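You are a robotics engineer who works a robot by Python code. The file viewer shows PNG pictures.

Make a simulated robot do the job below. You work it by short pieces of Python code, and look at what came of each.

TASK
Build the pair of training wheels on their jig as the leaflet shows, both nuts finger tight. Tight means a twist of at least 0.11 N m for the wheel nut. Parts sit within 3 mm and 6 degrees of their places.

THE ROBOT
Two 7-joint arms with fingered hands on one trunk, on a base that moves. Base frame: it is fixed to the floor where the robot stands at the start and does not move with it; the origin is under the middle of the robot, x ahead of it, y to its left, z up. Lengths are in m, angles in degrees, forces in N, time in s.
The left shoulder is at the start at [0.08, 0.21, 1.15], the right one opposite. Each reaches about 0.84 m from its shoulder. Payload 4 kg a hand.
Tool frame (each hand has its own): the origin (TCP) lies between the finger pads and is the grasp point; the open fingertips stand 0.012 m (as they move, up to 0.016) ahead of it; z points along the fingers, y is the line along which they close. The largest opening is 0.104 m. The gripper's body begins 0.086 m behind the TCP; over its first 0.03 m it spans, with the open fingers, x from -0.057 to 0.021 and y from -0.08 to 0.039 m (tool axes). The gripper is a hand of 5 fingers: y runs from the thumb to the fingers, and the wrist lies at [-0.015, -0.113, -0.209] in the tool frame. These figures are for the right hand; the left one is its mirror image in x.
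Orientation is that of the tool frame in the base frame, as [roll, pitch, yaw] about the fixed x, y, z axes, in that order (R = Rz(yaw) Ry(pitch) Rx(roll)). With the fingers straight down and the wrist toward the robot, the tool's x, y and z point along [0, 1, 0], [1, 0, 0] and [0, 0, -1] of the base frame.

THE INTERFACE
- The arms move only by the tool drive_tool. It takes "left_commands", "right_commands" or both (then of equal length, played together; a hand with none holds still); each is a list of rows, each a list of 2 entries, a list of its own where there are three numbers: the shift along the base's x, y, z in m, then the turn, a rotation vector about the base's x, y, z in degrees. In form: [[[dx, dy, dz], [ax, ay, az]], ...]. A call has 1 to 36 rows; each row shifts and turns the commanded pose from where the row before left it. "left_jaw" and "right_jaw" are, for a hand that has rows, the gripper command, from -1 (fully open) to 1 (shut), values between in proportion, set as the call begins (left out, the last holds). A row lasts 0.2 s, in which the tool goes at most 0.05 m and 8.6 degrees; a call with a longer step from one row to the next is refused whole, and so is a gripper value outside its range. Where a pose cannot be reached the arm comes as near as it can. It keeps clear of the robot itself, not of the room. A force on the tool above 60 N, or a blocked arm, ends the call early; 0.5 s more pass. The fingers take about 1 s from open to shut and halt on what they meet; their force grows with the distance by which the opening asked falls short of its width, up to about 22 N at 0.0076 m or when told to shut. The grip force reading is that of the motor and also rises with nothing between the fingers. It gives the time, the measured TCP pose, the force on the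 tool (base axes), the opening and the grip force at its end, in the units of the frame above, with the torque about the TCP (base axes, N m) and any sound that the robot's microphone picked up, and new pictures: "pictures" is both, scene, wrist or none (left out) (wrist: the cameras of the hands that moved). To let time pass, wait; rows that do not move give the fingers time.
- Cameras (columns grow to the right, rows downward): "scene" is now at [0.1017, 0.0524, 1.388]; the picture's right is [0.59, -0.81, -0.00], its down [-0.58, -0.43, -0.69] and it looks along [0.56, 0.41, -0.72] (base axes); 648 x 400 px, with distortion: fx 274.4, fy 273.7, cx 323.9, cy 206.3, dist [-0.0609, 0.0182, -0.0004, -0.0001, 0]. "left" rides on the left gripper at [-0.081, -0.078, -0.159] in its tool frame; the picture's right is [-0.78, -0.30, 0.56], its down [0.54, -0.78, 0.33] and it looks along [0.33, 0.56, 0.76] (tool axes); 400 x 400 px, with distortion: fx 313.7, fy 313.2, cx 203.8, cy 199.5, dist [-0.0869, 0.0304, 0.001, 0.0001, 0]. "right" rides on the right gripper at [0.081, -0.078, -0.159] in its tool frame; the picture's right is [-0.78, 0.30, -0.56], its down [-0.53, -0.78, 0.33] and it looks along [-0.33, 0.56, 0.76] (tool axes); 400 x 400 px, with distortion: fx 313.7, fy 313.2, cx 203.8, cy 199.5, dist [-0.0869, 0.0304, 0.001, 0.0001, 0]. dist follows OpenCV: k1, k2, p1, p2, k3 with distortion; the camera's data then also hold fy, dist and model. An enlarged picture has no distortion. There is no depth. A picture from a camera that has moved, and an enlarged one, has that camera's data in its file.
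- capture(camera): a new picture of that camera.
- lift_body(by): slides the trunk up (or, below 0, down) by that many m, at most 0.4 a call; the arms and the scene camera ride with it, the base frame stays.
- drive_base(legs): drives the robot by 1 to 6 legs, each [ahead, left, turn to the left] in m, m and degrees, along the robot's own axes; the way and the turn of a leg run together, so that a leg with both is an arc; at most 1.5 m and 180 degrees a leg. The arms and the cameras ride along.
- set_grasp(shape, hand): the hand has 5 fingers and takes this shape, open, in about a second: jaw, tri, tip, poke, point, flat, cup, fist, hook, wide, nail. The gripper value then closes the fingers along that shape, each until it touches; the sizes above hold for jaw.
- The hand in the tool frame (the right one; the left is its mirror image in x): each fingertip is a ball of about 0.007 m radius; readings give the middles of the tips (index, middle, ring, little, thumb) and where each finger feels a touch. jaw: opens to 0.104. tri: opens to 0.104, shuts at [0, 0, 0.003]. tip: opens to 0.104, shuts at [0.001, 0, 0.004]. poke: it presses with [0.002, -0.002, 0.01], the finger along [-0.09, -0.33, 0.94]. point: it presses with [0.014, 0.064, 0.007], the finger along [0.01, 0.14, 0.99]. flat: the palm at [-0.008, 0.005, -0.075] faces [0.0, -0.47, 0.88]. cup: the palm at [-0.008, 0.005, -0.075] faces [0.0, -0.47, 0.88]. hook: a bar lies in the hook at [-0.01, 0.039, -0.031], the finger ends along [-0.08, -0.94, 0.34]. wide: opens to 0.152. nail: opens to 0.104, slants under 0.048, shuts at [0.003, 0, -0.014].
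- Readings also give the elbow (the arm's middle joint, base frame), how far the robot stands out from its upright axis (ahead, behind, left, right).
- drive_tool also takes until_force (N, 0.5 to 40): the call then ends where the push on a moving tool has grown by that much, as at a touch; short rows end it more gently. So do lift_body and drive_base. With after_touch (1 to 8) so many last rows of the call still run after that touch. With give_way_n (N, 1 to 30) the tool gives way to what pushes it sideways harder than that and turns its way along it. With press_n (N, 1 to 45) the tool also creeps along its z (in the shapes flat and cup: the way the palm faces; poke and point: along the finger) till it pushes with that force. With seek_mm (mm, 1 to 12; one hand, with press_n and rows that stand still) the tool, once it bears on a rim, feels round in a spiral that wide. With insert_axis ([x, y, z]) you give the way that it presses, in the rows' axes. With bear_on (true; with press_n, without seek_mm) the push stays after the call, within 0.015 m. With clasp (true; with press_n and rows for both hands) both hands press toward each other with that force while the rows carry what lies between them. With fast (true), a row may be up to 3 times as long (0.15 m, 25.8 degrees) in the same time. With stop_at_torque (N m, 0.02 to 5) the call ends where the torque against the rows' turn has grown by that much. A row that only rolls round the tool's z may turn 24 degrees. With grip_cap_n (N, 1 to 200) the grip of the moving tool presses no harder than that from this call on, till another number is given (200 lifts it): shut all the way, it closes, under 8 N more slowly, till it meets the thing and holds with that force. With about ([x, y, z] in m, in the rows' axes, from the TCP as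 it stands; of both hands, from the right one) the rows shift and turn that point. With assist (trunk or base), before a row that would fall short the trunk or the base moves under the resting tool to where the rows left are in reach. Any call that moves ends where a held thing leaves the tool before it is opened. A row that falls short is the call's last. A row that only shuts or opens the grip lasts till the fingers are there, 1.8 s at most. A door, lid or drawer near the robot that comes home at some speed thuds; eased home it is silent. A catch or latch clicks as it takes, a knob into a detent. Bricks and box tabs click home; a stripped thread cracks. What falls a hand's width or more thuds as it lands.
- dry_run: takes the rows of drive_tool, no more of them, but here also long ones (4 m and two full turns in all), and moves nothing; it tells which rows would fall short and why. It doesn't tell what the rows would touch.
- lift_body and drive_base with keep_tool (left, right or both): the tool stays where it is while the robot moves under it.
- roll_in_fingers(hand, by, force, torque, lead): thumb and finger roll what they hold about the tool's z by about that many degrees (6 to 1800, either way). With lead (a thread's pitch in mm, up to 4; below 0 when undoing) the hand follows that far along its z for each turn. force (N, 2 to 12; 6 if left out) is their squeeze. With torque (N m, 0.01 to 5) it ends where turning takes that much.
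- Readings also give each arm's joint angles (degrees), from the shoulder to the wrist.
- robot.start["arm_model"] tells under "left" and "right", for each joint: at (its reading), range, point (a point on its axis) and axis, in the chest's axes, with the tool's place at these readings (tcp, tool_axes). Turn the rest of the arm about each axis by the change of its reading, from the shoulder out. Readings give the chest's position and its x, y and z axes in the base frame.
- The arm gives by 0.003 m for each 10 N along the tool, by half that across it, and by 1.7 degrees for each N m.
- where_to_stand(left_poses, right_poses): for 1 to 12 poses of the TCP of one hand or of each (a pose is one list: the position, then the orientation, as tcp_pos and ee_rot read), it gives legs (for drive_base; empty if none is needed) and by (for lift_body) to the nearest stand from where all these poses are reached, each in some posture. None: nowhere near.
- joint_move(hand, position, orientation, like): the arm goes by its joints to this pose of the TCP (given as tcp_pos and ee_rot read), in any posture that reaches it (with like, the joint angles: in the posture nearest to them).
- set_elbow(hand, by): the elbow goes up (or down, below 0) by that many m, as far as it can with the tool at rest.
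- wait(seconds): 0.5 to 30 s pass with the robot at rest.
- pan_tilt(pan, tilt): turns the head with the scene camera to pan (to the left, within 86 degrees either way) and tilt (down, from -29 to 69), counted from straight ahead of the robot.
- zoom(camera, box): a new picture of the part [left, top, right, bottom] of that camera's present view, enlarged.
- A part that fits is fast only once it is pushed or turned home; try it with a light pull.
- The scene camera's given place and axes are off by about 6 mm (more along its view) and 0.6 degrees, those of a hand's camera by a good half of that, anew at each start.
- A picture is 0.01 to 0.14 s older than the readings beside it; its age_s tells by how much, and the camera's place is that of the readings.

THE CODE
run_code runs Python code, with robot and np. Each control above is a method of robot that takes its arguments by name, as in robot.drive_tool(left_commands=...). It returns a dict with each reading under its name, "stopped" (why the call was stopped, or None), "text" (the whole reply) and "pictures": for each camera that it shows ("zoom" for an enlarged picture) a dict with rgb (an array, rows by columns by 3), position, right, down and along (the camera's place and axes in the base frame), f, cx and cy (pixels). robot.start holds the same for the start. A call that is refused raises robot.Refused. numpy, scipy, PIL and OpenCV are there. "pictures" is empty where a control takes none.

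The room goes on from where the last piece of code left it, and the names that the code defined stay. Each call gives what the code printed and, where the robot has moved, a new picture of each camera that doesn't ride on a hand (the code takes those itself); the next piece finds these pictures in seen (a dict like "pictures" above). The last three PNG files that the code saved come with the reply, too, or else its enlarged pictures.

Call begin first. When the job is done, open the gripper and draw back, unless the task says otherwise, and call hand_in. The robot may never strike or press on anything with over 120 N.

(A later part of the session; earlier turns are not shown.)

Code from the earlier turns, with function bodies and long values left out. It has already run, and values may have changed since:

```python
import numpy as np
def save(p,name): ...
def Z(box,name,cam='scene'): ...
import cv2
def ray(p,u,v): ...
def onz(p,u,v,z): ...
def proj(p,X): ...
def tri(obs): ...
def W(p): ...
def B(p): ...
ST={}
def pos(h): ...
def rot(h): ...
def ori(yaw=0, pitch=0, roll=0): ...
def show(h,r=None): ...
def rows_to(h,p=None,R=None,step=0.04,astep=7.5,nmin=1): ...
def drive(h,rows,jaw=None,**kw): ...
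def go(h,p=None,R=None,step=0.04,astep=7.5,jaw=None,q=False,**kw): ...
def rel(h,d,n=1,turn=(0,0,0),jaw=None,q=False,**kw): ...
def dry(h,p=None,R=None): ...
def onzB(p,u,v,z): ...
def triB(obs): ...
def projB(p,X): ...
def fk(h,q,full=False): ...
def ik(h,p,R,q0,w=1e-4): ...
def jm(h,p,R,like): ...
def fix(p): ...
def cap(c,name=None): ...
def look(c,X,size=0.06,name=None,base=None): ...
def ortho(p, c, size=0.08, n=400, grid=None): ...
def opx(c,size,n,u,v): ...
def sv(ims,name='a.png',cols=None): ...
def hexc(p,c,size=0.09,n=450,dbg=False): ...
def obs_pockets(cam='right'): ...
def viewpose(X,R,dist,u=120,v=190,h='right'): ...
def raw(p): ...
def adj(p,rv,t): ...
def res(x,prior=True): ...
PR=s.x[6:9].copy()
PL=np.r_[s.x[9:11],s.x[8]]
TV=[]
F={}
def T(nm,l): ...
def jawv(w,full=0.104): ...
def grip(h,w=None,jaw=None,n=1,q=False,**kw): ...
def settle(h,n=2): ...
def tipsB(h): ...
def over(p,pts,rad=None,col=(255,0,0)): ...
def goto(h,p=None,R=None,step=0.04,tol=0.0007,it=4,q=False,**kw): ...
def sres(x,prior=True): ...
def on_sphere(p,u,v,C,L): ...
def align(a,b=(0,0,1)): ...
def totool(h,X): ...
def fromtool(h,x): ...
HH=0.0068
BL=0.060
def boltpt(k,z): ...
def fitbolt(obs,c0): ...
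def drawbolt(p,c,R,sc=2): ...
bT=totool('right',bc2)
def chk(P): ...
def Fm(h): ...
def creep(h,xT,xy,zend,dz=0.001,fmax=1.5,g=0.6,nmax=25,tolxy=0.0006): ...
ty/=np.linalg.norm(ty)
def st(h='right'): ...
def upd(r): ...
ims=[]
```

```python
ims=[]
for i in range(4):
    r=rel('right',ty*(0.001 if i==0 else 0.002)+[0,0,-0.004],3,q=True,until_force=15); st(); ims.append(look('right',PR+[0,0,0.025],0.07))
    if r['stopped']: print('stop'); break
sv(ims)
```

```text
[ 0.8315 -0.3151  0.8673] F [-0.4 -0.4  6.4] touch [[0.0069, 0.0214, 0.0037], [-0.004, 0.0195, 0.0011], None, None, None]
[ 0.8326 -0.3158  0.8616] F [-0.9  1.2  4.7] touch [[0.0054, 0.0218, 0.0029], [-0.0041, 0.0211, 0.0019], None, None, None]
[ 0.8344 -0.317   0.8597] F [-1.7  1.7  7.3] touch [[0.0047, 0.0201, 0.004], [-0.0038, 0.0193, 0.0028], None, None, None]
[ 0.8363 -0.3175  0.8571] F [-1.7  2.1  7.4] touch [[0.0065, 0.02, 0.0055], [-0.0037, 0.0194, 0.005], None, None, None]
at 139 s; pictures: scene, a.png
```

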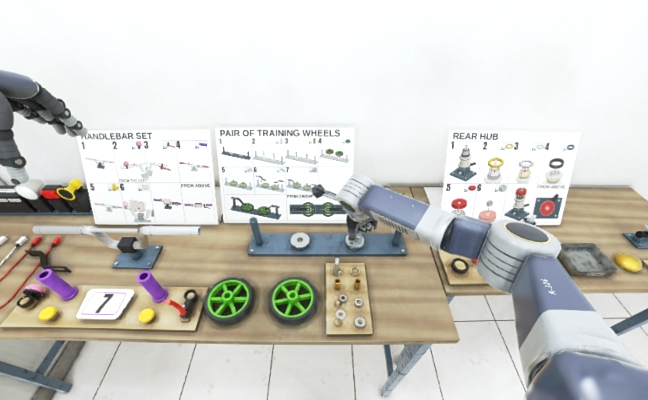

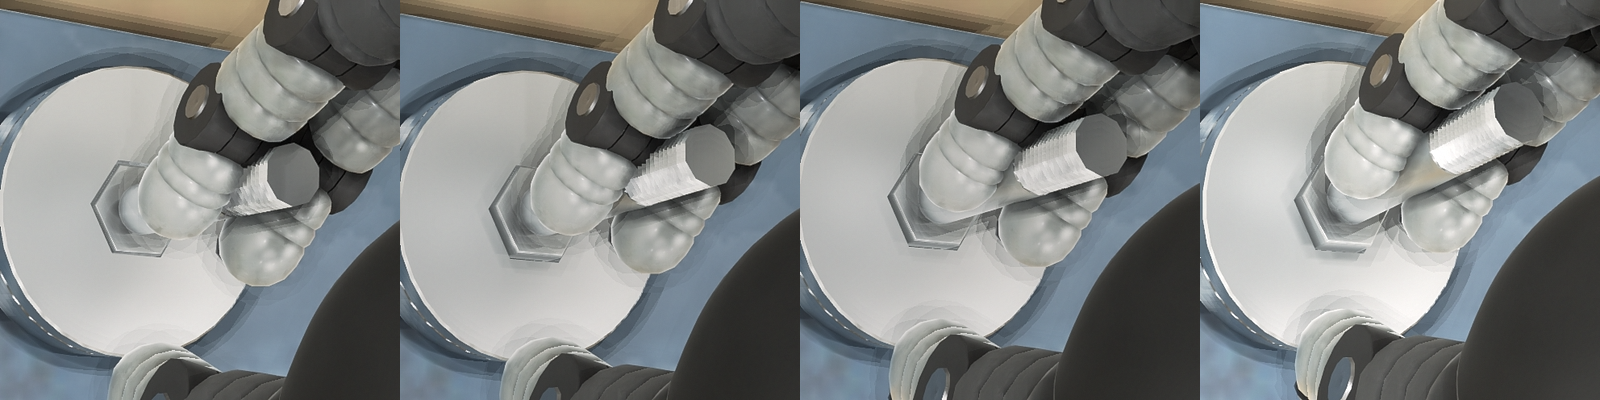

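```python
ims=[]
for i in range(4):
    r=rel('right',ty*0.002+[0,0,-0.0035],3,q=True,until_force=15); st(); ims.append(look('right',PR+[0,0,0.025],0.07))
    if r['stopped'] or ST.get('right_touch') is None: print('stop'); break
sv(ims); print(tipsB('right'))
```

```text
[ 0.8374 -0.3172  0.8527] F [-2.3  2.2  8.2] touch [[0.0049, 0.0175, 0.0054], [-0.0042, 0.0166, 0.0067], None, None, None]
[ 0.839  -0.3185  0.8497] F [-4.1  2.8 10.4] touch [[0.0044, 0.0168, 0.0071], [-0.0035, 0.0156, 0.0064], None, None, None]
[ 0.8441 -0.321   0.8437] F [-1.4 -0.1  5.9] touch [None, [-0.0109, 0.0181, 0.0148], None, None, None]
[ 0.8442 -0.3215  0.8412] F [ 0.5 -0.8  5.6] touch [[0.008, 0.0149, 0.0108], None, None, None, None]
[[ 0.8603 -0.3188  0.8353]
 [ 0.8538 -0.3362  0.8344]
 [ 0.8376 -0.3448  0.8972]
 [ 0.8331 -0.3557  0.9041]
 [ 0.8286 -0.3144  0.8422]]
at 146 s; pictures: scene, a.png
```

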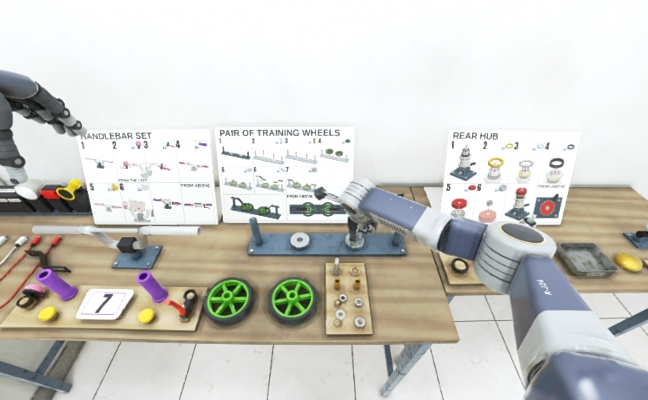

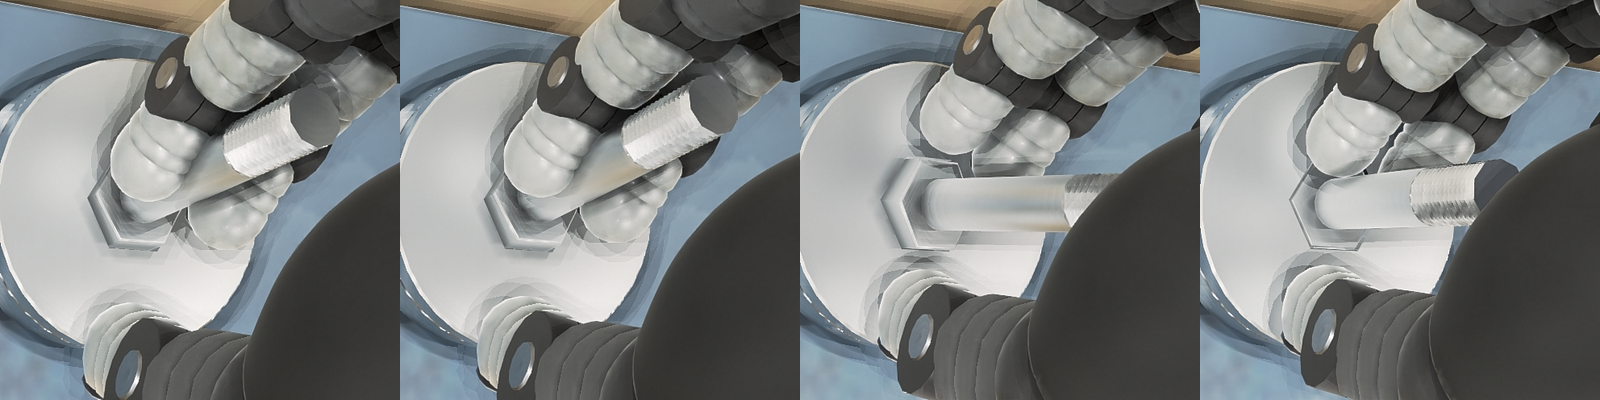

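```python
rel('right',[0.001,0,0.005],2,q=True); grip('right',0.04,n=2,q=True); st()
rel('right',[0.001,0,0.06],6,q=True); st()
a=look('right',PR+[0,0,0.025],0.09); b=look('scene',PR+[0,0,0.02],0.06); sv([a,b])
```

```text
[ 0.847  -0.3223  0.8439] F [ 1.4 -0.1  0.5] touch [[0.005, 0.031, 0.0112], [-0.0129, 0.0247, 0.0122], None, None, None]
[ 0.8474 -0.3216  0.9042] F [-0.   0.  -0.1] touch None
at 150 s; pictures: scene, a.png
```

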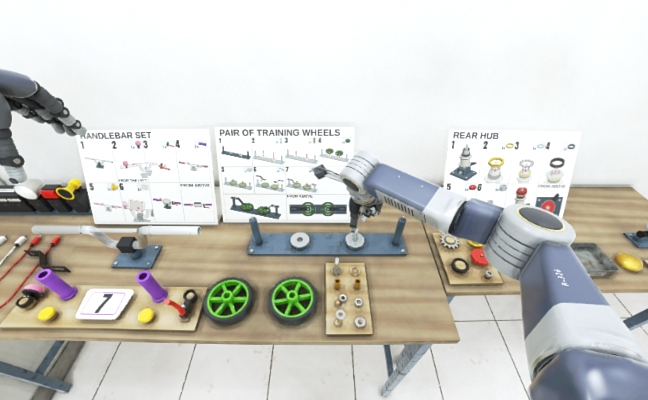

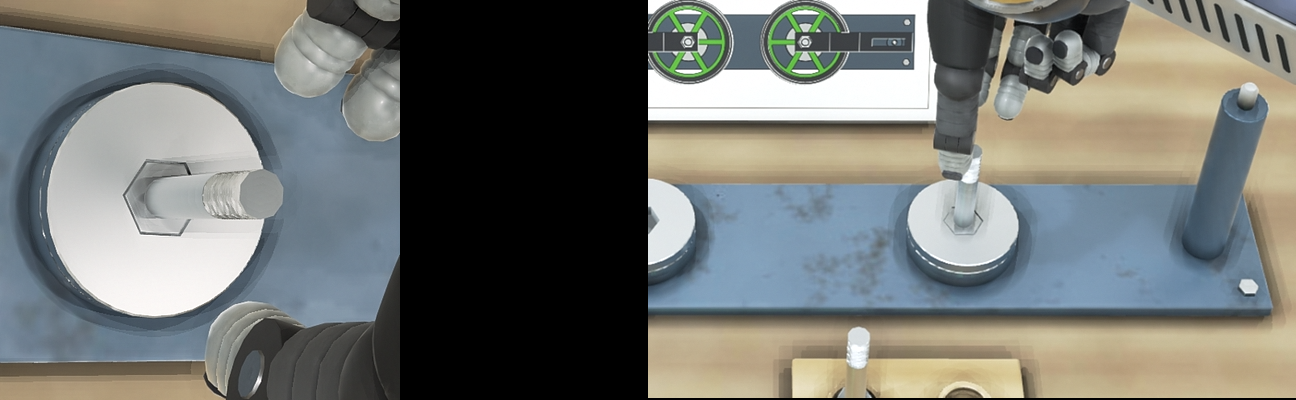

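```python
bL=F['boltL']
go('right',[0.80,-0.30,0.93],ori(0))
upd(robot.set_grasp(shape='tip',hand='right')); grip('right',0.028,n=2)
go('right',[bL[0],bL[1],0.895],ori(0))
goto('right',[bL[0],bL[1],0.860],ori(0),step=0.01,tol=0.0005,it=5)
a=look('right',[bL[0],bL[1],0.85],0.08); b=look('scene',[bL[0],bL[1],0.85],0.06)
sv([over(over(a,tipsB('right')[[0,4]],0.007),bL,0.005,(0,0,255)),b]); print(tipsB('right')[[0,4]])
```

```text
right t 151.5 pos [ 0.8001 -0.3006  0.9291] rpy [-0.2  0.3  0.1] F [ 0.2 -0.4  0.3] M [ 0.05 -0.    0.02] open 0.0403 gf 0.1 stop None
    ["right joints allow a turn about the tool's z of: [120.0, -130.0]"]
right t 154.3 pos [ 0.7991 -0.3001  0.927 ] rpy [-0.1  0.4 -0. ] F [0.3 0.8 0.1] M [ 0.01 -0.    0.  ] open 0.0271 gf 0.0 stop None
    ['left_mean force: [0.11, 0.07, -0.15]', 'right_mean force: [-0.06, 0.04, -0.26]', "right joints allow a turn about the tool's z of: [120.0, -130.0]"]
   tips [[0.0003, 0.0198, 0.0039], [-0.0083, -0.0035, -0.047], [-0.0247, -0.0074, -0.0553], [-0.0366, -0.0072, -0.0626], [0.0003, -0.0223, 0.0029]]
right t 155.2 pos [ 0.75   -0.2646  0.8984] rpy [-0.2 -0.1 -0.1] F [0.2 0.2 0. ] M [-0.02  0.01  0.02] open 0.0283 gf 0.0 stop None
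    ["right joints allow a turn about the tool's z of: [140.0, -180.0]"]
right t 160.1 pos [ 0.7507 -0.2632  0.86  ] rpy [ 0.2  0.  -0.1] F [-0.1 -0.3 -0.3] M [ 0.03 -0.04  0.  ] open 0.0283 gf 0.0 stop None
[[ 0.7715 -0.262   0.8561]
 [ 0.7284 -0.2629  0.8571]]
at 160 s; pictures: scene, a.png
```

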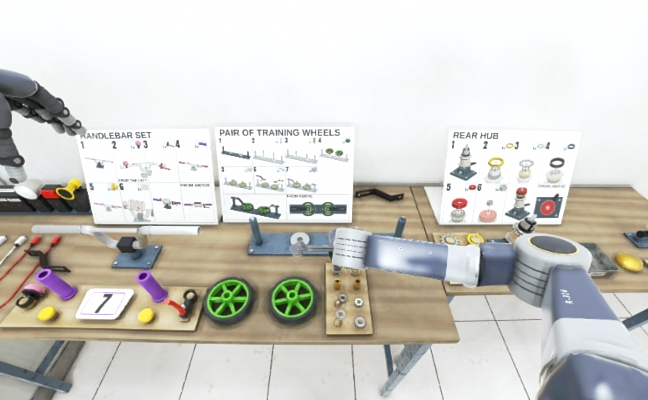

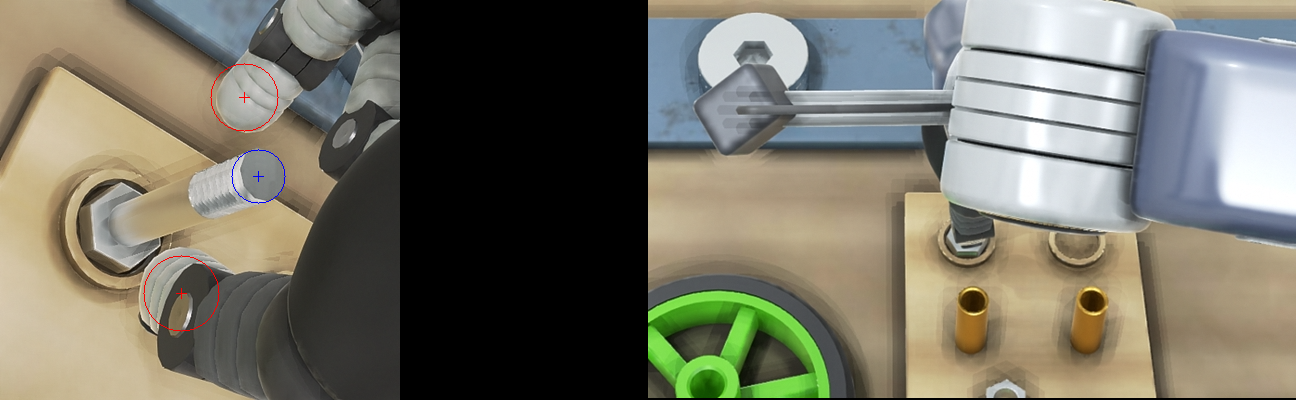

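```python
rel('right',[0,-0.0007,0],1,q=True); st()
r=grip('right',jaw=1,grip_cap_n=7,n=3); a0=look('right',[bL[0],bL[1],0.84],0.08)
rel('right',[0,0,0.035],5,q=True); st()
c=pos('right')-[0,0,0.02]
a=look('right',c,0.07); sv([a0,a,look('scene',c,0.06)])
```

```text
[ 0.7496 -0.2644  0.8595] F [ 0.2 -0.2  0.5] touch None
right t 163.4 pos [ 0.7497 -0.2643  0.8595] rpy [-0.4 -0.1 -0.1] F [ 1.1  0.8 -0.6] M [-0.   -0.01 -0.01] open 0.004 gf 6.8 stop None
    ['left_mean force: [0.06, -0.07, -0.13]', 'right_mean force: [-0.09, -0.08, 0.24]', 'right_touch: [[-0.0002, 0.0037, 0.0038], -, -, -, [-0.0002, -0.0061, 0.0033]]', "right joints allow a turn about the tool's z of: [130.0, -50.0]"]
   tips [[0.0014, 0.0084, 0.0039], [-0.009, -0.004, -0.0545], [-0.0252, -0.007, -0.0628], [-0.0358, -0.0075, -0.0684], [0.0007, -0.0117, 0.0023]]
[ 0.7491 -0.2634  0.8939] F [ 0.2  0.3 -0.5] touch [[0.0002, 0.0042, 0.0041], None, None, None, [-0.0001, -0.0053, 0.0027]]
at 165 s; pictures: scene, a.png
```

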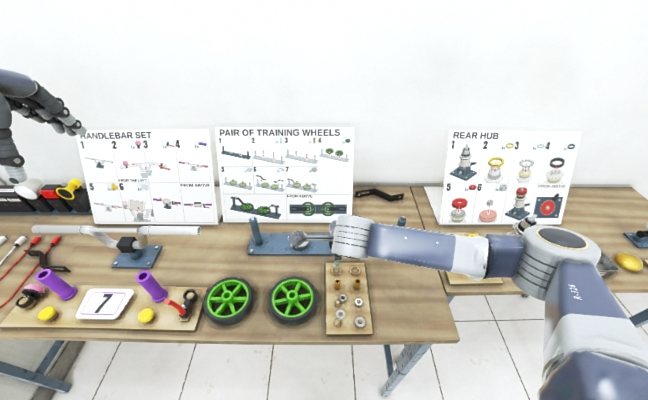

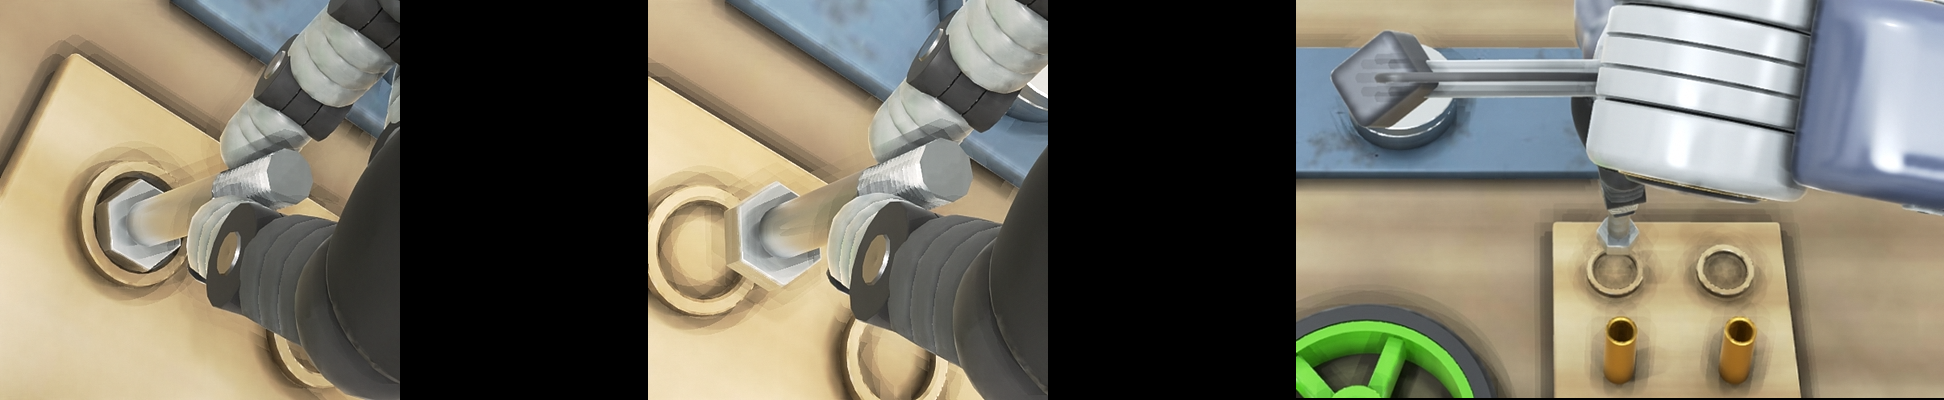

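```python
c0=np.array([0.7493,-0.2635,0.8102+0.0344])
ob=[(a,0,HH,92,210),(a,1,HH,91,260),(a,2,HH,137,281),(a,5,HH,136,183),(a,None,BL,298,170)]
o,d=ray(a,0,0)
hc=np.mean([onzB(a,u,v,c0[2]+HH) for u,v in ((136,183),(137,281))],0); print(hc)
v0,v1=onzB(a,91,260,c0[2]+HH),onzB(a,137,281,c0[2]+HH); print('edge angle',np.degrees(np.arctan2((v1-v0)[0],-(v1-v0)[1])), np.linalg.norm(v1-v0))
tip=on_sphere(a,298,170,hc,BL-HH); ax=(tip-hc)/(BL-HH); print(ax)
bT=totool('right',hc-ax*HH); bRT=rot('right').inv()*align([0,0,1],ax)
Rn=bRT.inv()
go('right',PL+[0,0,0.03]-Rn.apply(bT),Rn,step=0.02)
goto('right',PL+[0,0,0.004]-Rn.apply(bT),Rn,step=0.006,it=3)
a,b=chk(PL)
```

```text
[ 0.7469 -0.2637  0.8514]
edge angle 3.7422384484874858 0.009931823227631817
[0.0165 0.0034 0.9999]
right t 167.5 pos [ 0.8516 -0.16    0.9085] rpy [ 0.1 -0.9 -0.1] F [ 0.4 -0.1 -0.6] M [-0.03  0.01  0.  ] open 0.004 gf 7.1 stop None
    ['right_touch: [[-0.0004, 0.0035, 0.0049], -, -, -, [0.0006, -0.0055, 0.0028]]', "right joints allow a turn about the tool's z of: [50.0, -90.0]"]
right t 171.6 pos [ 0.8524 -0.1582  0.8809] rpy [-0.  -1.2 -0.2] F [ 0.3  0.3 -0.5] M [0.   0.01 0.  ] open 0.004 gf 7.0 stop None
model base [ 0.851  -0.1582  0.8316]
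at 172 s; pictures: scene, a.png
```

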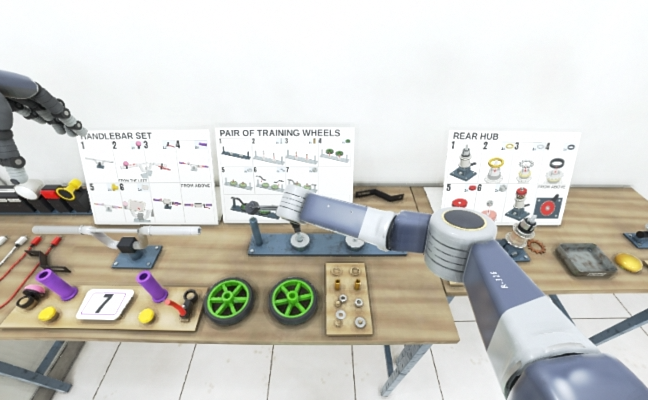

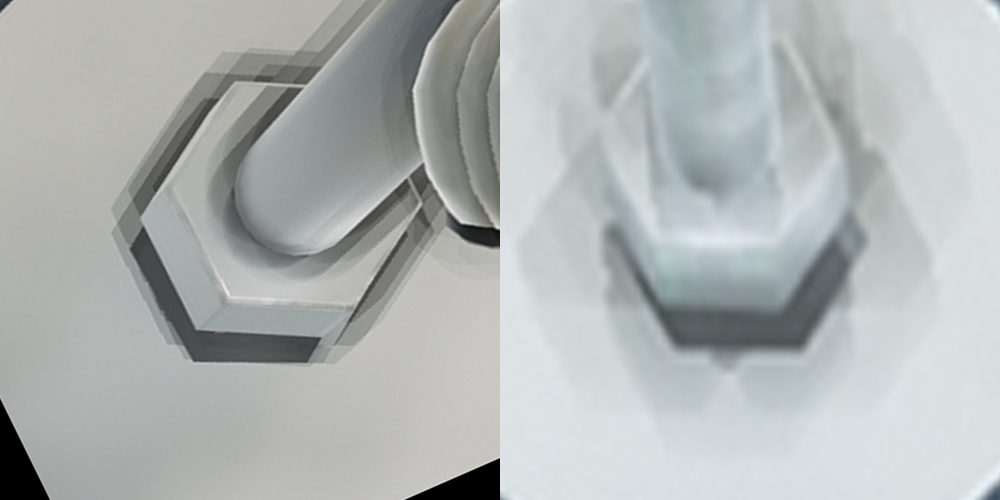

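```python
rel('right',[0,-0.001,0],1,turn=(0,0,3),q=True)
creep('right',bT,[0.8509,-0.1594],0.8215)
a,b=chk(PL); print(ST['right_fingertips'])
```

```text
0 [ 0.8504 -0.1575  0.8308] [0. 0. 0.]
1 [ 0.8513 -0.1601  0.8309] [0.3 0.2 0.4]
2 [ 0.8498 -0.1609  0.8303] [0.3 0.5 0.6]
3 [ 0.8515 -0.1601  0.8305] [-0.1  0.3  1. ]
4 [ 0.8503 -0.1593  0.8294] [-0.3  0.2  0.3]
5 [ 0.8495 -0.1587  0.8277] [0.2 0.3 0.2]
6 [ 0.8504 -0.1589  0.8269] [ 0.2 -0.1  0.3]
7 [ 0.8504 -0.1593  0.8261] [ 0.3 -0.   0.2]
8 [ 0.8527 -0.1607  0.8258] [ 0.1 -0.1  0.5]
9 [ 0.8511 -0.1592  0.8263] [ 0.1 -0.5  0.2]
10 [ 0.8496 -0.1606  0.8252] [0.  0.  0.1]
11 [ 0.8523 -0.1593  0.8232] [-0.3  0.1  0.8]
12 [ 0.8511 -0.1592  0.8222] [0.2 0.1 0.5]
13 [ 0.8501 -0.1608  0.822 ] [-0.1 -0.1  1.9]
model base [ 0.8501 -0.1608  0.822 ]
[[0.0014, 0.0084, 0.0039], [-0.009, -0.0032, -0.0588], [-0.0255, -0.003, -0.0649], [-0.0369, -0.0048, -0.0704], [0.0017, -0.0107, 0.003]]
at 187 s; pictures: scene, a.png
```

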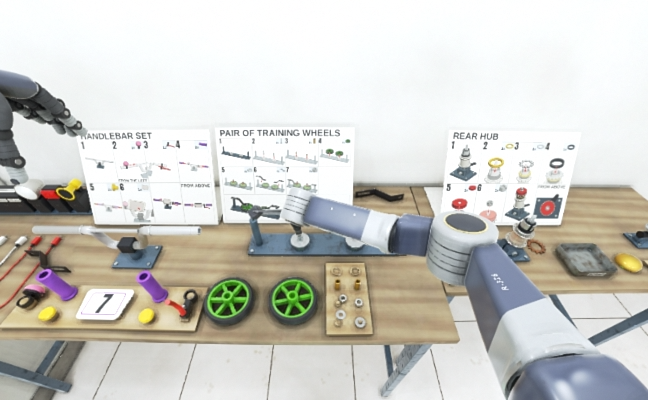

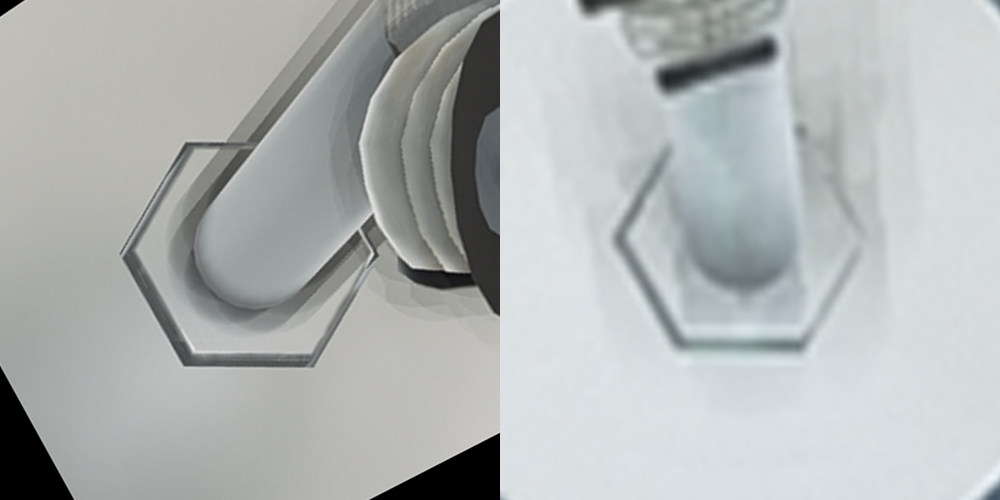

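```python
grip('right',0.035,n=2,q=True); rel('right',[0,0,0.06],6,q=True); st()
go('right',[0.80,-0.30,0.95],ori(0)); settle('right')
b0=cap('right'); A1=[look('right',P+[0,0,0.035],0.08,base=b0) for P in (PL,PR)]
sv([ortho(TV[0][2],F['slR'],0.03,400,0.005),ortho(TV[2][2],F['slR'],0.03,400,0.005)]+[ortho(p,P+[0,0,0.054],0.03,400,0.005) for p,P in zip(A1,(PL,PR))],'a.png',2); sv(A1,'b.png')
```

```text
[ 0.8512 -0.1585  0.9341] F [-0.1 -0.  -0.1] touch None
right t 192.1 pos [ 0.7987 -0.2994  0.9489] rpy [ 0.   0.  -0.1] F [1.  0.1 0. ] M [-0.04  0.02 -0.02] open 0.0335 gf 0.1 stop None
    ["right joints allow a turn about the tool's z of: [120.0, -140.0]"]
at 193 s; pictures: scene, a.png, b.png
```

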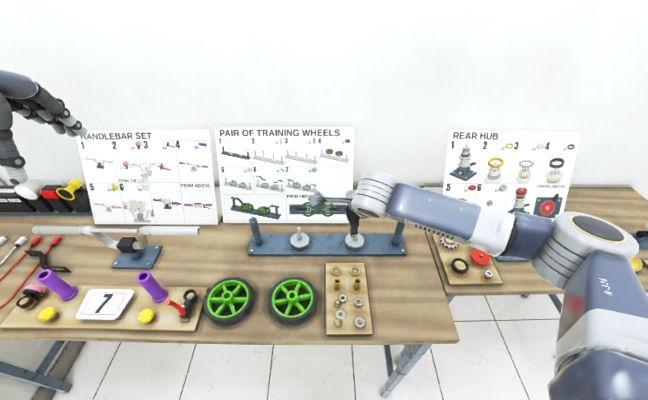

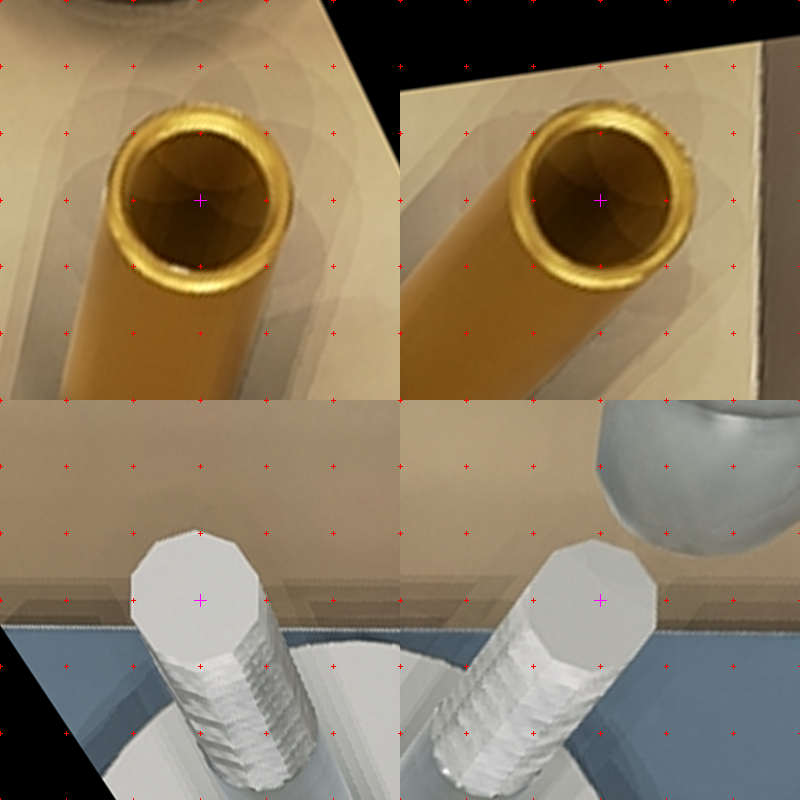

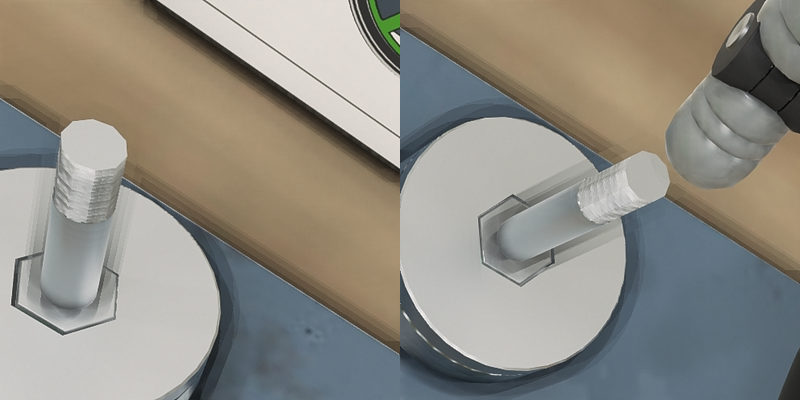

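```python
TL=PL+[0.0001,0.0004,0.054]; TR=PR+[-0.0003,0.0006,0.054]
def pick_sleeve(s):
    grip('right',0.03,n=1,q=True)
    go('right',[s[0],s[1],0.90],ori(0),q=True)
    go('right',[s[0]+0.001,s[1]-0.0007,0.86],ori(0),step=0.015,q=True)
    goto('right',[s[0]+0.001,s[1]-0.0007,0.8385],ori(0),step=0.008,tol=0.0005,it=6)
    a0=look('right',s-[0,0,0.01],0.07); a0=over(over(a0,tipsB('right')[[0,4]],0.007),s,0.007,(0,0,255))
    grip('right',jaw=1,grip_cap_n=7,n=3); a1=look('right',s-[0,0,0.01],0.07); z0=pos('right')[2]
    rel('right',[0,0,0.04],6,q=True); st()
    a2=look('right',pos('right')-[0,0,0.012],0.06); b2=look('scene',pos('right')-[0,0,0.012],0.05)
    sv([a0,a1,a2,b2['rgb'][:,124:524]]); return z0,a2,b2
z0,a,b=pick_sleeve(F['slR'])
```

```text
right t 201.6 pos [ 0.7012 -0.3163  0.8385] rpy [ 0.2  0.3 -0.2] F [ 0.8 -0.9  0.5] M [ 0.01 -0.04  0.  ] open 0.0281 gf 0.1 stop None
right t 203.5 pos [ 0.701  -0.3163  0.8384] rpy [ 0.2  0.5 -0.1] F [-0.7 -0.   0.1] M [0.03 0.03 0.02] open 0.0083 gf 6.9 stop None
    ['left_mean force: [-0.1, 0.21, -0.11]', 'right_mean force: [-0.31, -0.21, 0.11]', 'right_touch: [[-0.0002, 0.008, 0.0035], -, -, -, [0.0, -0.0063, 0.0032]]', "right joints allow a turn about the tool's z of: [120.0, -50.0]"]
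   tips [[0.0002, 0.0125, 0.0039], [-0.0071, -0.0028, -0.0548], [-0.0251, -0.0072, -0.0626], [-0.0359, -0.0082, -0.0675], [0.0006, -0.0123, 0.0029]]
[ 0.7018 -0.3151  0.8787] F [-0.1  0.2 -0.8] touch [[-0.0012, 0.0068, 0.0039], None, None, None, [-0.001, -0.007, 0.0042]]
at 206 s; pictures: scene, a.png
```

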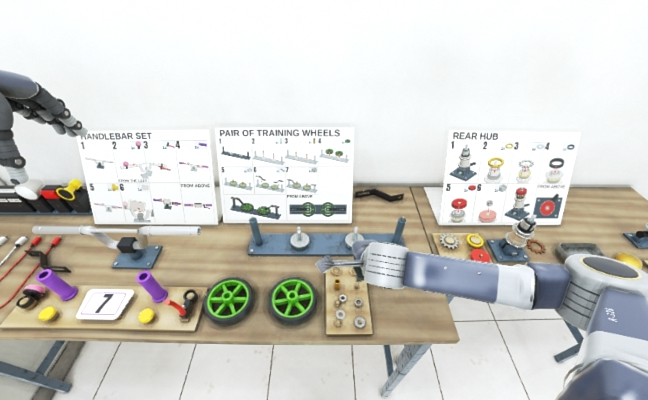

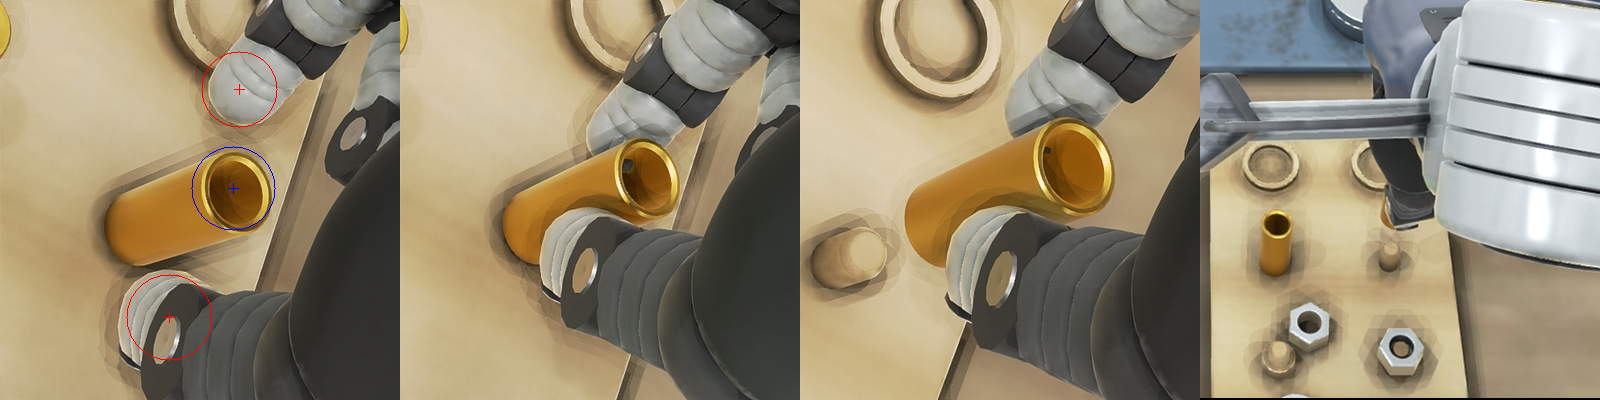

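```python
def circ(im,c,r,cen,size,col=(255,0,0)):
    n=im.shape[0]; u=(n-1)/2-(c[1]-cen[1])/size*n; v=(n-1)/2-(c[0]-cen[0])/size*n
    cv2.circle(im,(int(u*16),int(v*16)),int(r/size*n*16),col,1,cv2.LINE_AA,4); return im
def sl_meas(a,z0):
    P=pos('right'); zt=0.8445+P[2]-z0
    ct=np.array([P[0],P[1],zt]); cb=ct-[0,0,0.034]
    sv([circ(ortho(a,c,0.03,450,0.005),c,0.007,c,0.03) for c in (ct,cb)]); return ct,cb
ct,cb=sl_meas(a,z0); print(ct,cb)
```

```text
[ 0.7018 -0.3151  0.8848] [ 0.7018 -0.3151  0.8508]
at 206 s; pictures: a.png
```

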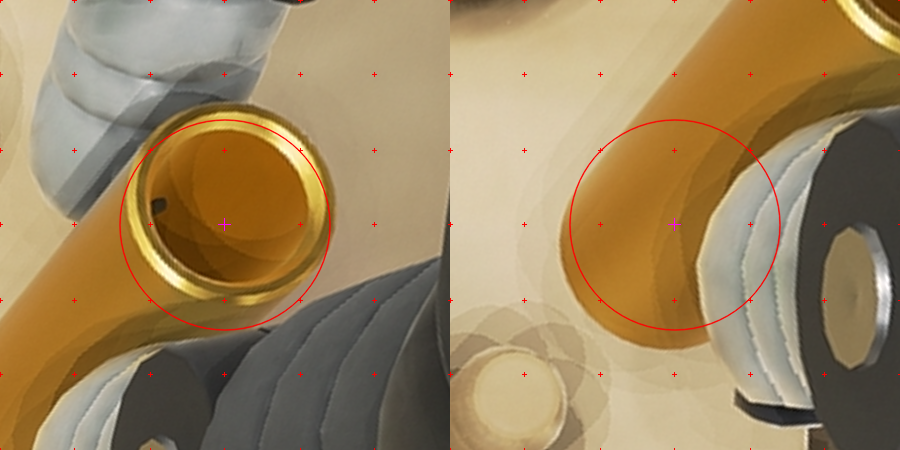

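```python
def set_obj(top,bot):
    global bT,bRT
    bT=totool('right',bot); bRT=rot('right').inv()*align([0,0,1],np.array(top)-np.array(bot))
set_obj(opx(ct,0.03,450,230,205),opx(cb,0.03,450,215,244))
Rn=bRT.inv()
go('right',pos('right')+[0,0,0.05],q=True)
go('right',TR+[0,0,0.02]-Rn.apply(bT),Rn,step=0.02,q=True)
goto('right',TR+[0,0,0.003]-Rn.apply(bT),Rn,step=0.006,it=3)
def chk2(Tp,r=0.007):
    c=fromtool('right',bT); print('model bottom',c,'target',Tp)
    a=look('right',Tp,0.05); b=look('scene',Tp,0.05)
    ims=[]
    for p in (a,b):
        im=cv2.resize(np.asarray(p['rgb']).astype(np.uint8),None,fx=1.5,fy=1.5,interpolation=cv2.INTER_CUBIC); t=np.linspace(0,6.283,40)
        for cc,rr,col in ((c,r,(255,0,0)),(Tp,0.0049,(0,0,255)),(Tp-[0,0,0.017],0.0049,(0,0,255)),(Tp-[0,0,0.053],0.0049,(0,0,255))):
            uv=(projB(p,cc+np.stack([rr*np.cos(t),rr*np.sin(t),0*t],1))+0.5)*1.5-0.5; cv2.polylines(im,[np.round(uv*16).astype(np.int32)],True,col,1,cv2.LINE_AA,4)
        ims.append(im if im.shape[1]<700 else im[:,186:786])
    sv(ims); return a,b
a,b=chk2(TR)
```

```text
right t 212.9 pos [ 0.848  -0.3223  0.9125] rpy [-1.4 -4.1 -0.4] F [ 0.3  0.5 -0.7] M [ 0.01 -0.02  0.01] open 0.0069 gf 3.3 stop None
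model bottom [ 0.8489 -0.3225  0.8846] target [ 0.8486 -0.3224  0.8814]
at 213 s; pictures: scene, a.png
```

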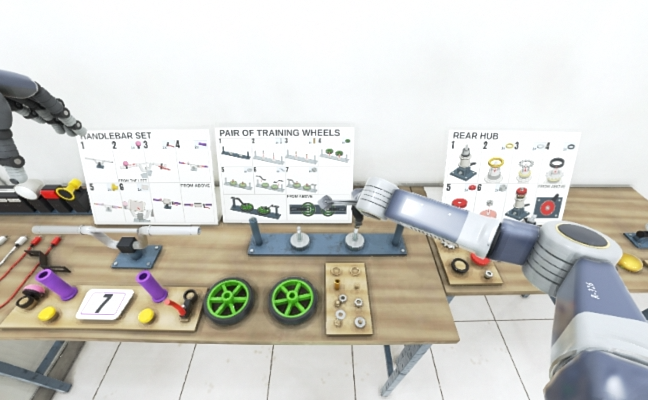

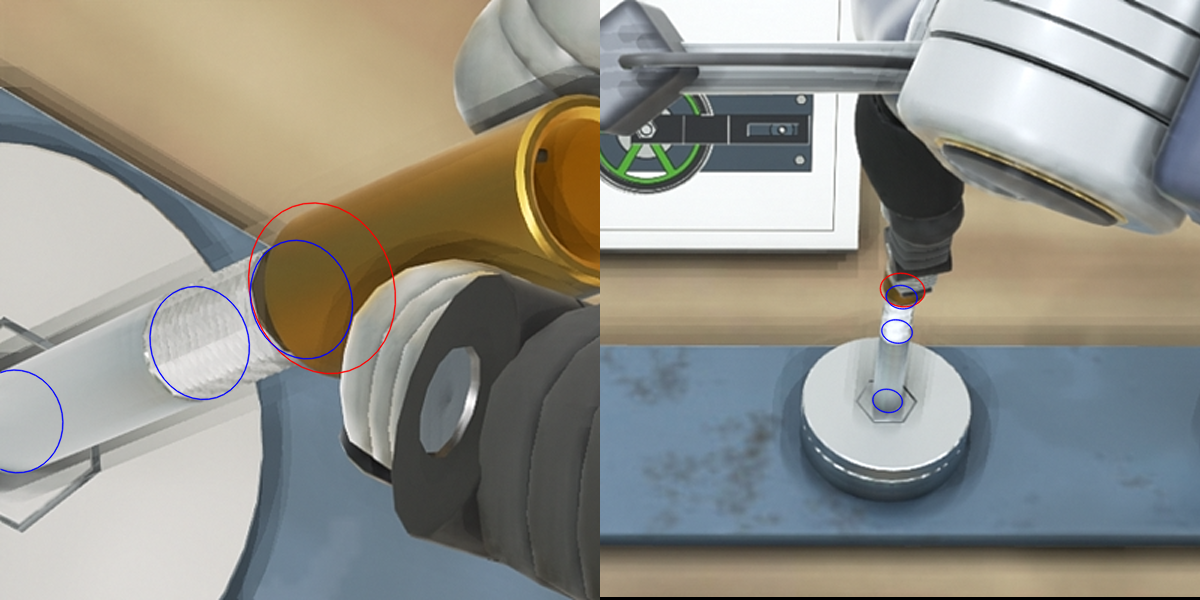

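```python
st(); show('right'); print(ST['right_fingertips'])
a=look('right',pos('right')-[0,0,0.012],0.06)
cb=fromtool('right',bT); ct=cb+[0,0,0.034]
sv([circ(ortho(a,c,0.03,450,0.005),c,0.007,c,0.03) for c in (ct,cb)]+[a])
```

```text
[ 0.848  -0.3223  0.9125] F [ 0.3  0.4 -0.3] touch [[-0.0006, 0.0066, 0.004], None, None, None, [-0.0009, -0.0074, 0.0039]]
right t 213.4 pos [ 0.848  -0.3223  0.9125] rpy [-1.4 -4.1 -0.4] F [-0.4  0.6 -0.1] M [ 0.   -0.02 -0.01] open 0.0069 gf 3.0 stop None
[[0.0007, 0.0117, 0.0039], [-0.0085, -0.0042, -0.0555], [-0.0248, -0.0067, -0.062], [-0.0368, -0.0069, -0.0666], [-0.0001, -0.0136, 0.0034]]
at 213 s; pictures: scene, a.png
```

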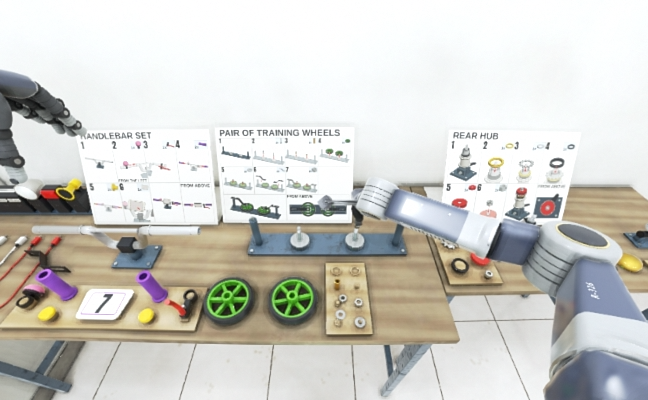

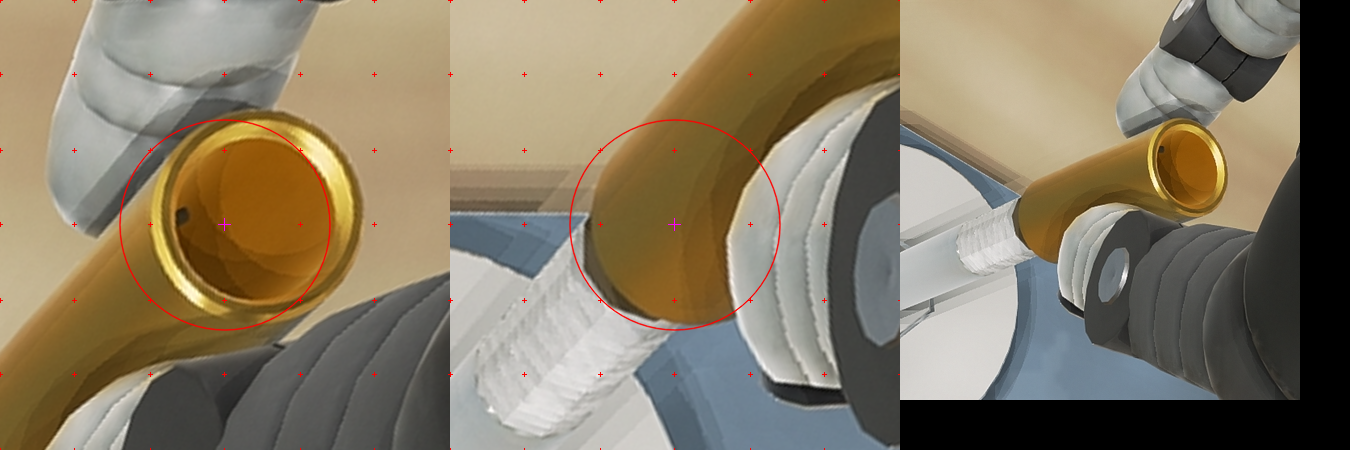

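```python
set_obj(opx(ct,0.03,450,256,215),opx(cb,0.03,450,246,219))
creep('right',bT,TR[:2],TR[2]-0.006,fmax=1.0,nmax=18)
a,b=chk2(TR); show('right')
```

```text
0 [ 0.8492 -0.3239  0.8846] [0. 0. 0.]
1 [ 0.8481 -0.3252  0.8846] [ 0.1  0.1 -0.2]
2 [ 0.8494 -0.3223  0.8839] [0.3 0.3 0. ]
3 [ 0.8482 -0.3213  0.8831] [-0.2  0.3 -0.6]
4 [ 0.8488 -0.3235  0.8824] [ 0.2  0.  -0.2]
5 [ 0.8466 -0.3227  0.8807] [0.4 0.2 0.3]
6 [ 0.8497 -0.3218  0.8805] [0.5 0.  0.2]
7 [ 0.8497 -0.3218  0.8804] [0.1 0.4 0.2]
8 [ 0.8467 -0.3224  0.8817] [ 0.3  0.2 -0.4]
9 [ 0.8499 -0.322   0.8821] [0.2 0.4 0.1]
10 [ 0.8482 -0.3219  0.8811] [ 0.8  0.1 -0. ]
11 [ 0.849  -0.3235  0.8799] [-0.2  0.   0.1]
12 [ 0.849  -0.3235  0.88  ] [-0.   0.2 -0.4]
13 [ 0.8484 -0.3219  0.8788] [0.6 0.  0.1]
14 [ 0.8489 -0.3225  0.8788] [ 0.2  0.4 -0.1]
15 [ 0.8471 -0.321   0.8779] [0.2 0.3 0.1]
16 [ 0.8491 -0.3224  0.8784] [ 0.2  0.  -0.3]
17 [ 0.8478 -0.324   0.8751] [0.1 0.1 0.2]
model bottom [ 0.8478 -0.324   0.8751] target [ 0.8486 -0.3224  0.8814]
right t 230.6 pos [ 0.8466 -0.3224  0.903 ] rpy [-1.4 -4.1 -0.4] F [0.1 0.4 0. ] M [ 0.01  0.   -0.02] open 0.0069 gf 3.6 stop None
at 231 s; pictures: scene, a.png
```

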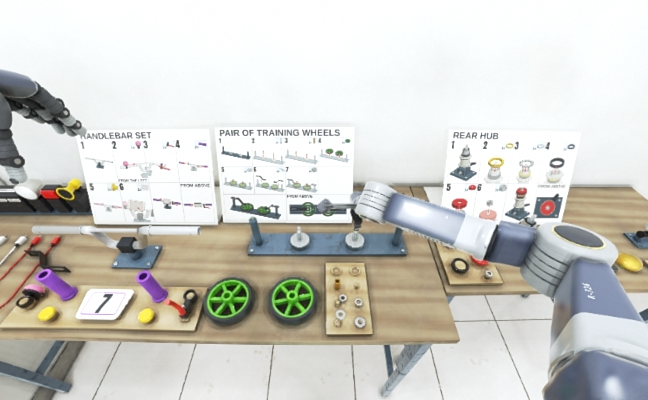

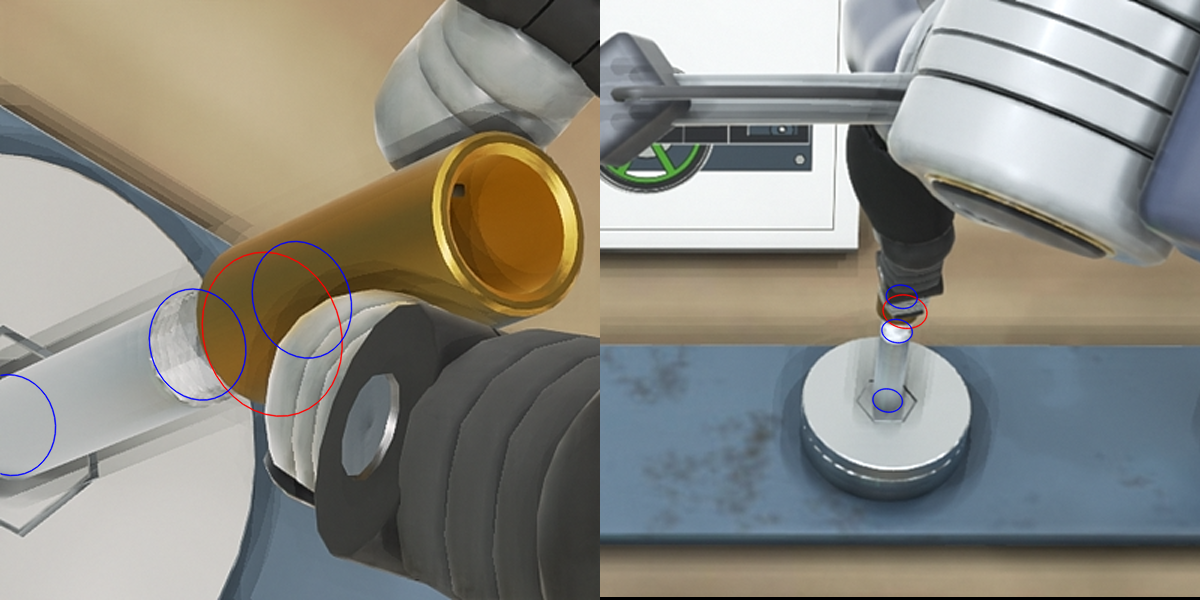

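```python
r=rel('right',[0.001,0.001,-0.047],16,until_force=3); st(); print(fromtool('right',bT))
a=look('right',PR+[0,0,0.025],0.08); sv([a])
```

```text
right t 234.2 pos [ 0.8468 -0.3197  0.8586] rpy [-1.4 -4.1 -0.4] F [ 0.4  0.7 -1.1] M [0.03 0.05 0.  ] open 0.0068 gf 2.6 stop None
    ['right_touch: [[-0.0005, 0.0073, 0.004], -, -, -, [-0.0005, -0.0069, 0.004]]', "right joints allow a turn about the tool's z of: [90.0, -30.0]"]
[ 0.8466 -0.3199  0.8586] F [ 0.5  0.2 -0. ] touch [[0.0001, 0.0061, 0.0038], None, None, None, [-0.0009, -0.0075, 0.0042]]
[ 0.8478 -0.3215  0.8307]
at 235 s; pictures: scene, a.png
```

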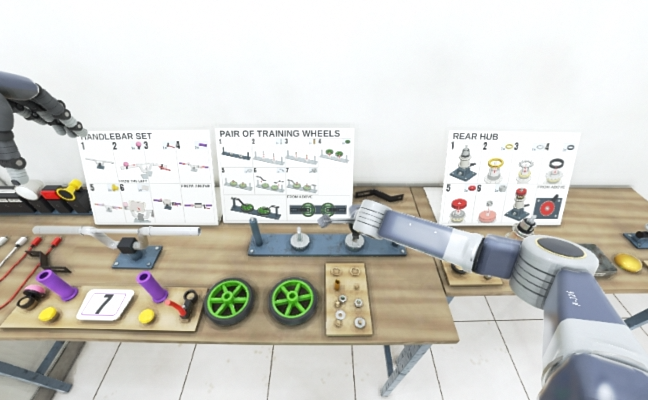

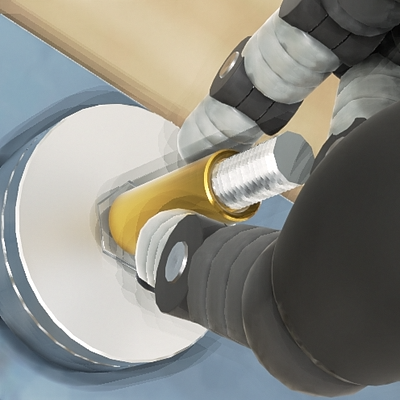

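```python
rel('right',[0.0005,-0.0005,-0.002],2,q=True); grip('right',0.035,n=2,q=True); rel('right',[0,0,0.055],6,q=True); st()
save(look('right',PR+[0,0,0.025],0.08),'b.png')
def pick_sleeve(s):
    grip('right',0.03,n=1,q=True)
    go('right',[s[0],s[1],0.91],ori(0),q=True)
    go('right',[s[0]+0.0005,s[1]-0.001,0.86],ori(0),step=0.015,q=True)
    goto('right',[s[0]+0.0005,s[1]-0.001,0.8385],ori(0),step=0.008,tol=0.0005,it=6)
    a0=look('right',s-[0,0,0.01],0.07); a0=over(over(a0,tipsB('right')[[0,4]],0.007),s,0.007,(0,0,255))
    grip('right',jaw=1,grip_cap_n=4,n=3); z0=pos('right')[2]
    rel('right',[0,0,0.04],6,q=True); st()
    a2=look('right',pos('right')-[0,0,0.012],0.06)
    return z0,a2
z0,a=pick_sleeve(F['slL']); ct,cb=sl_meas(a,z0)
```

```text
[ 0.8493 -0.321   0.9113] F [ 0.2  0.4 -0.3] touch None
right t 250.0 pos [ 0.7022 -0.2667  0.8375] rpy [-0.1  0.  -0. ] F [-0.6 -0.8 -0.9] M [-0.01  0.    0.03] open 0.0275 gf 0.0 stop None
right t 251.7 pos [ 0.7022 -0.2668  0.8377] rpy [-0.1  0.  -0. ] F [-0.3  0.   2.3] M [-0.04 -0.01  0.01] open 0.0034 gf 3.4 stop None
    ['left_mean force: [0.23, -0.09, 0.11]', 'right_mean force: [0.12, -0.09, 0.27]', 'right_touch: [[0.0019, 0.0053, 0.0045], -, -, -, [0.0002, -0.0076, 0.0039]]', "right joints allow a turn about the tool's z of: [120.0, -50.0]"]
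   tips [[0.0009, 0.0103, 0.0056], [-0.0078, -0.0034, -0.0544], [-0.0246, -0.0056, -0.0616], [-0.0366, -0.0071, -0.0667], [-0.0001, -0.0138, 0.0045]]
[ 0.7018 -0.2649  0.8783] F [-0.2  0.  -0.3] touch [[0.002, 0.005, 0.0057], None, None, None, [0.0021, -0.0079, 0.0047]]
at 254 s; pictures: scene, b.png, a.png
```

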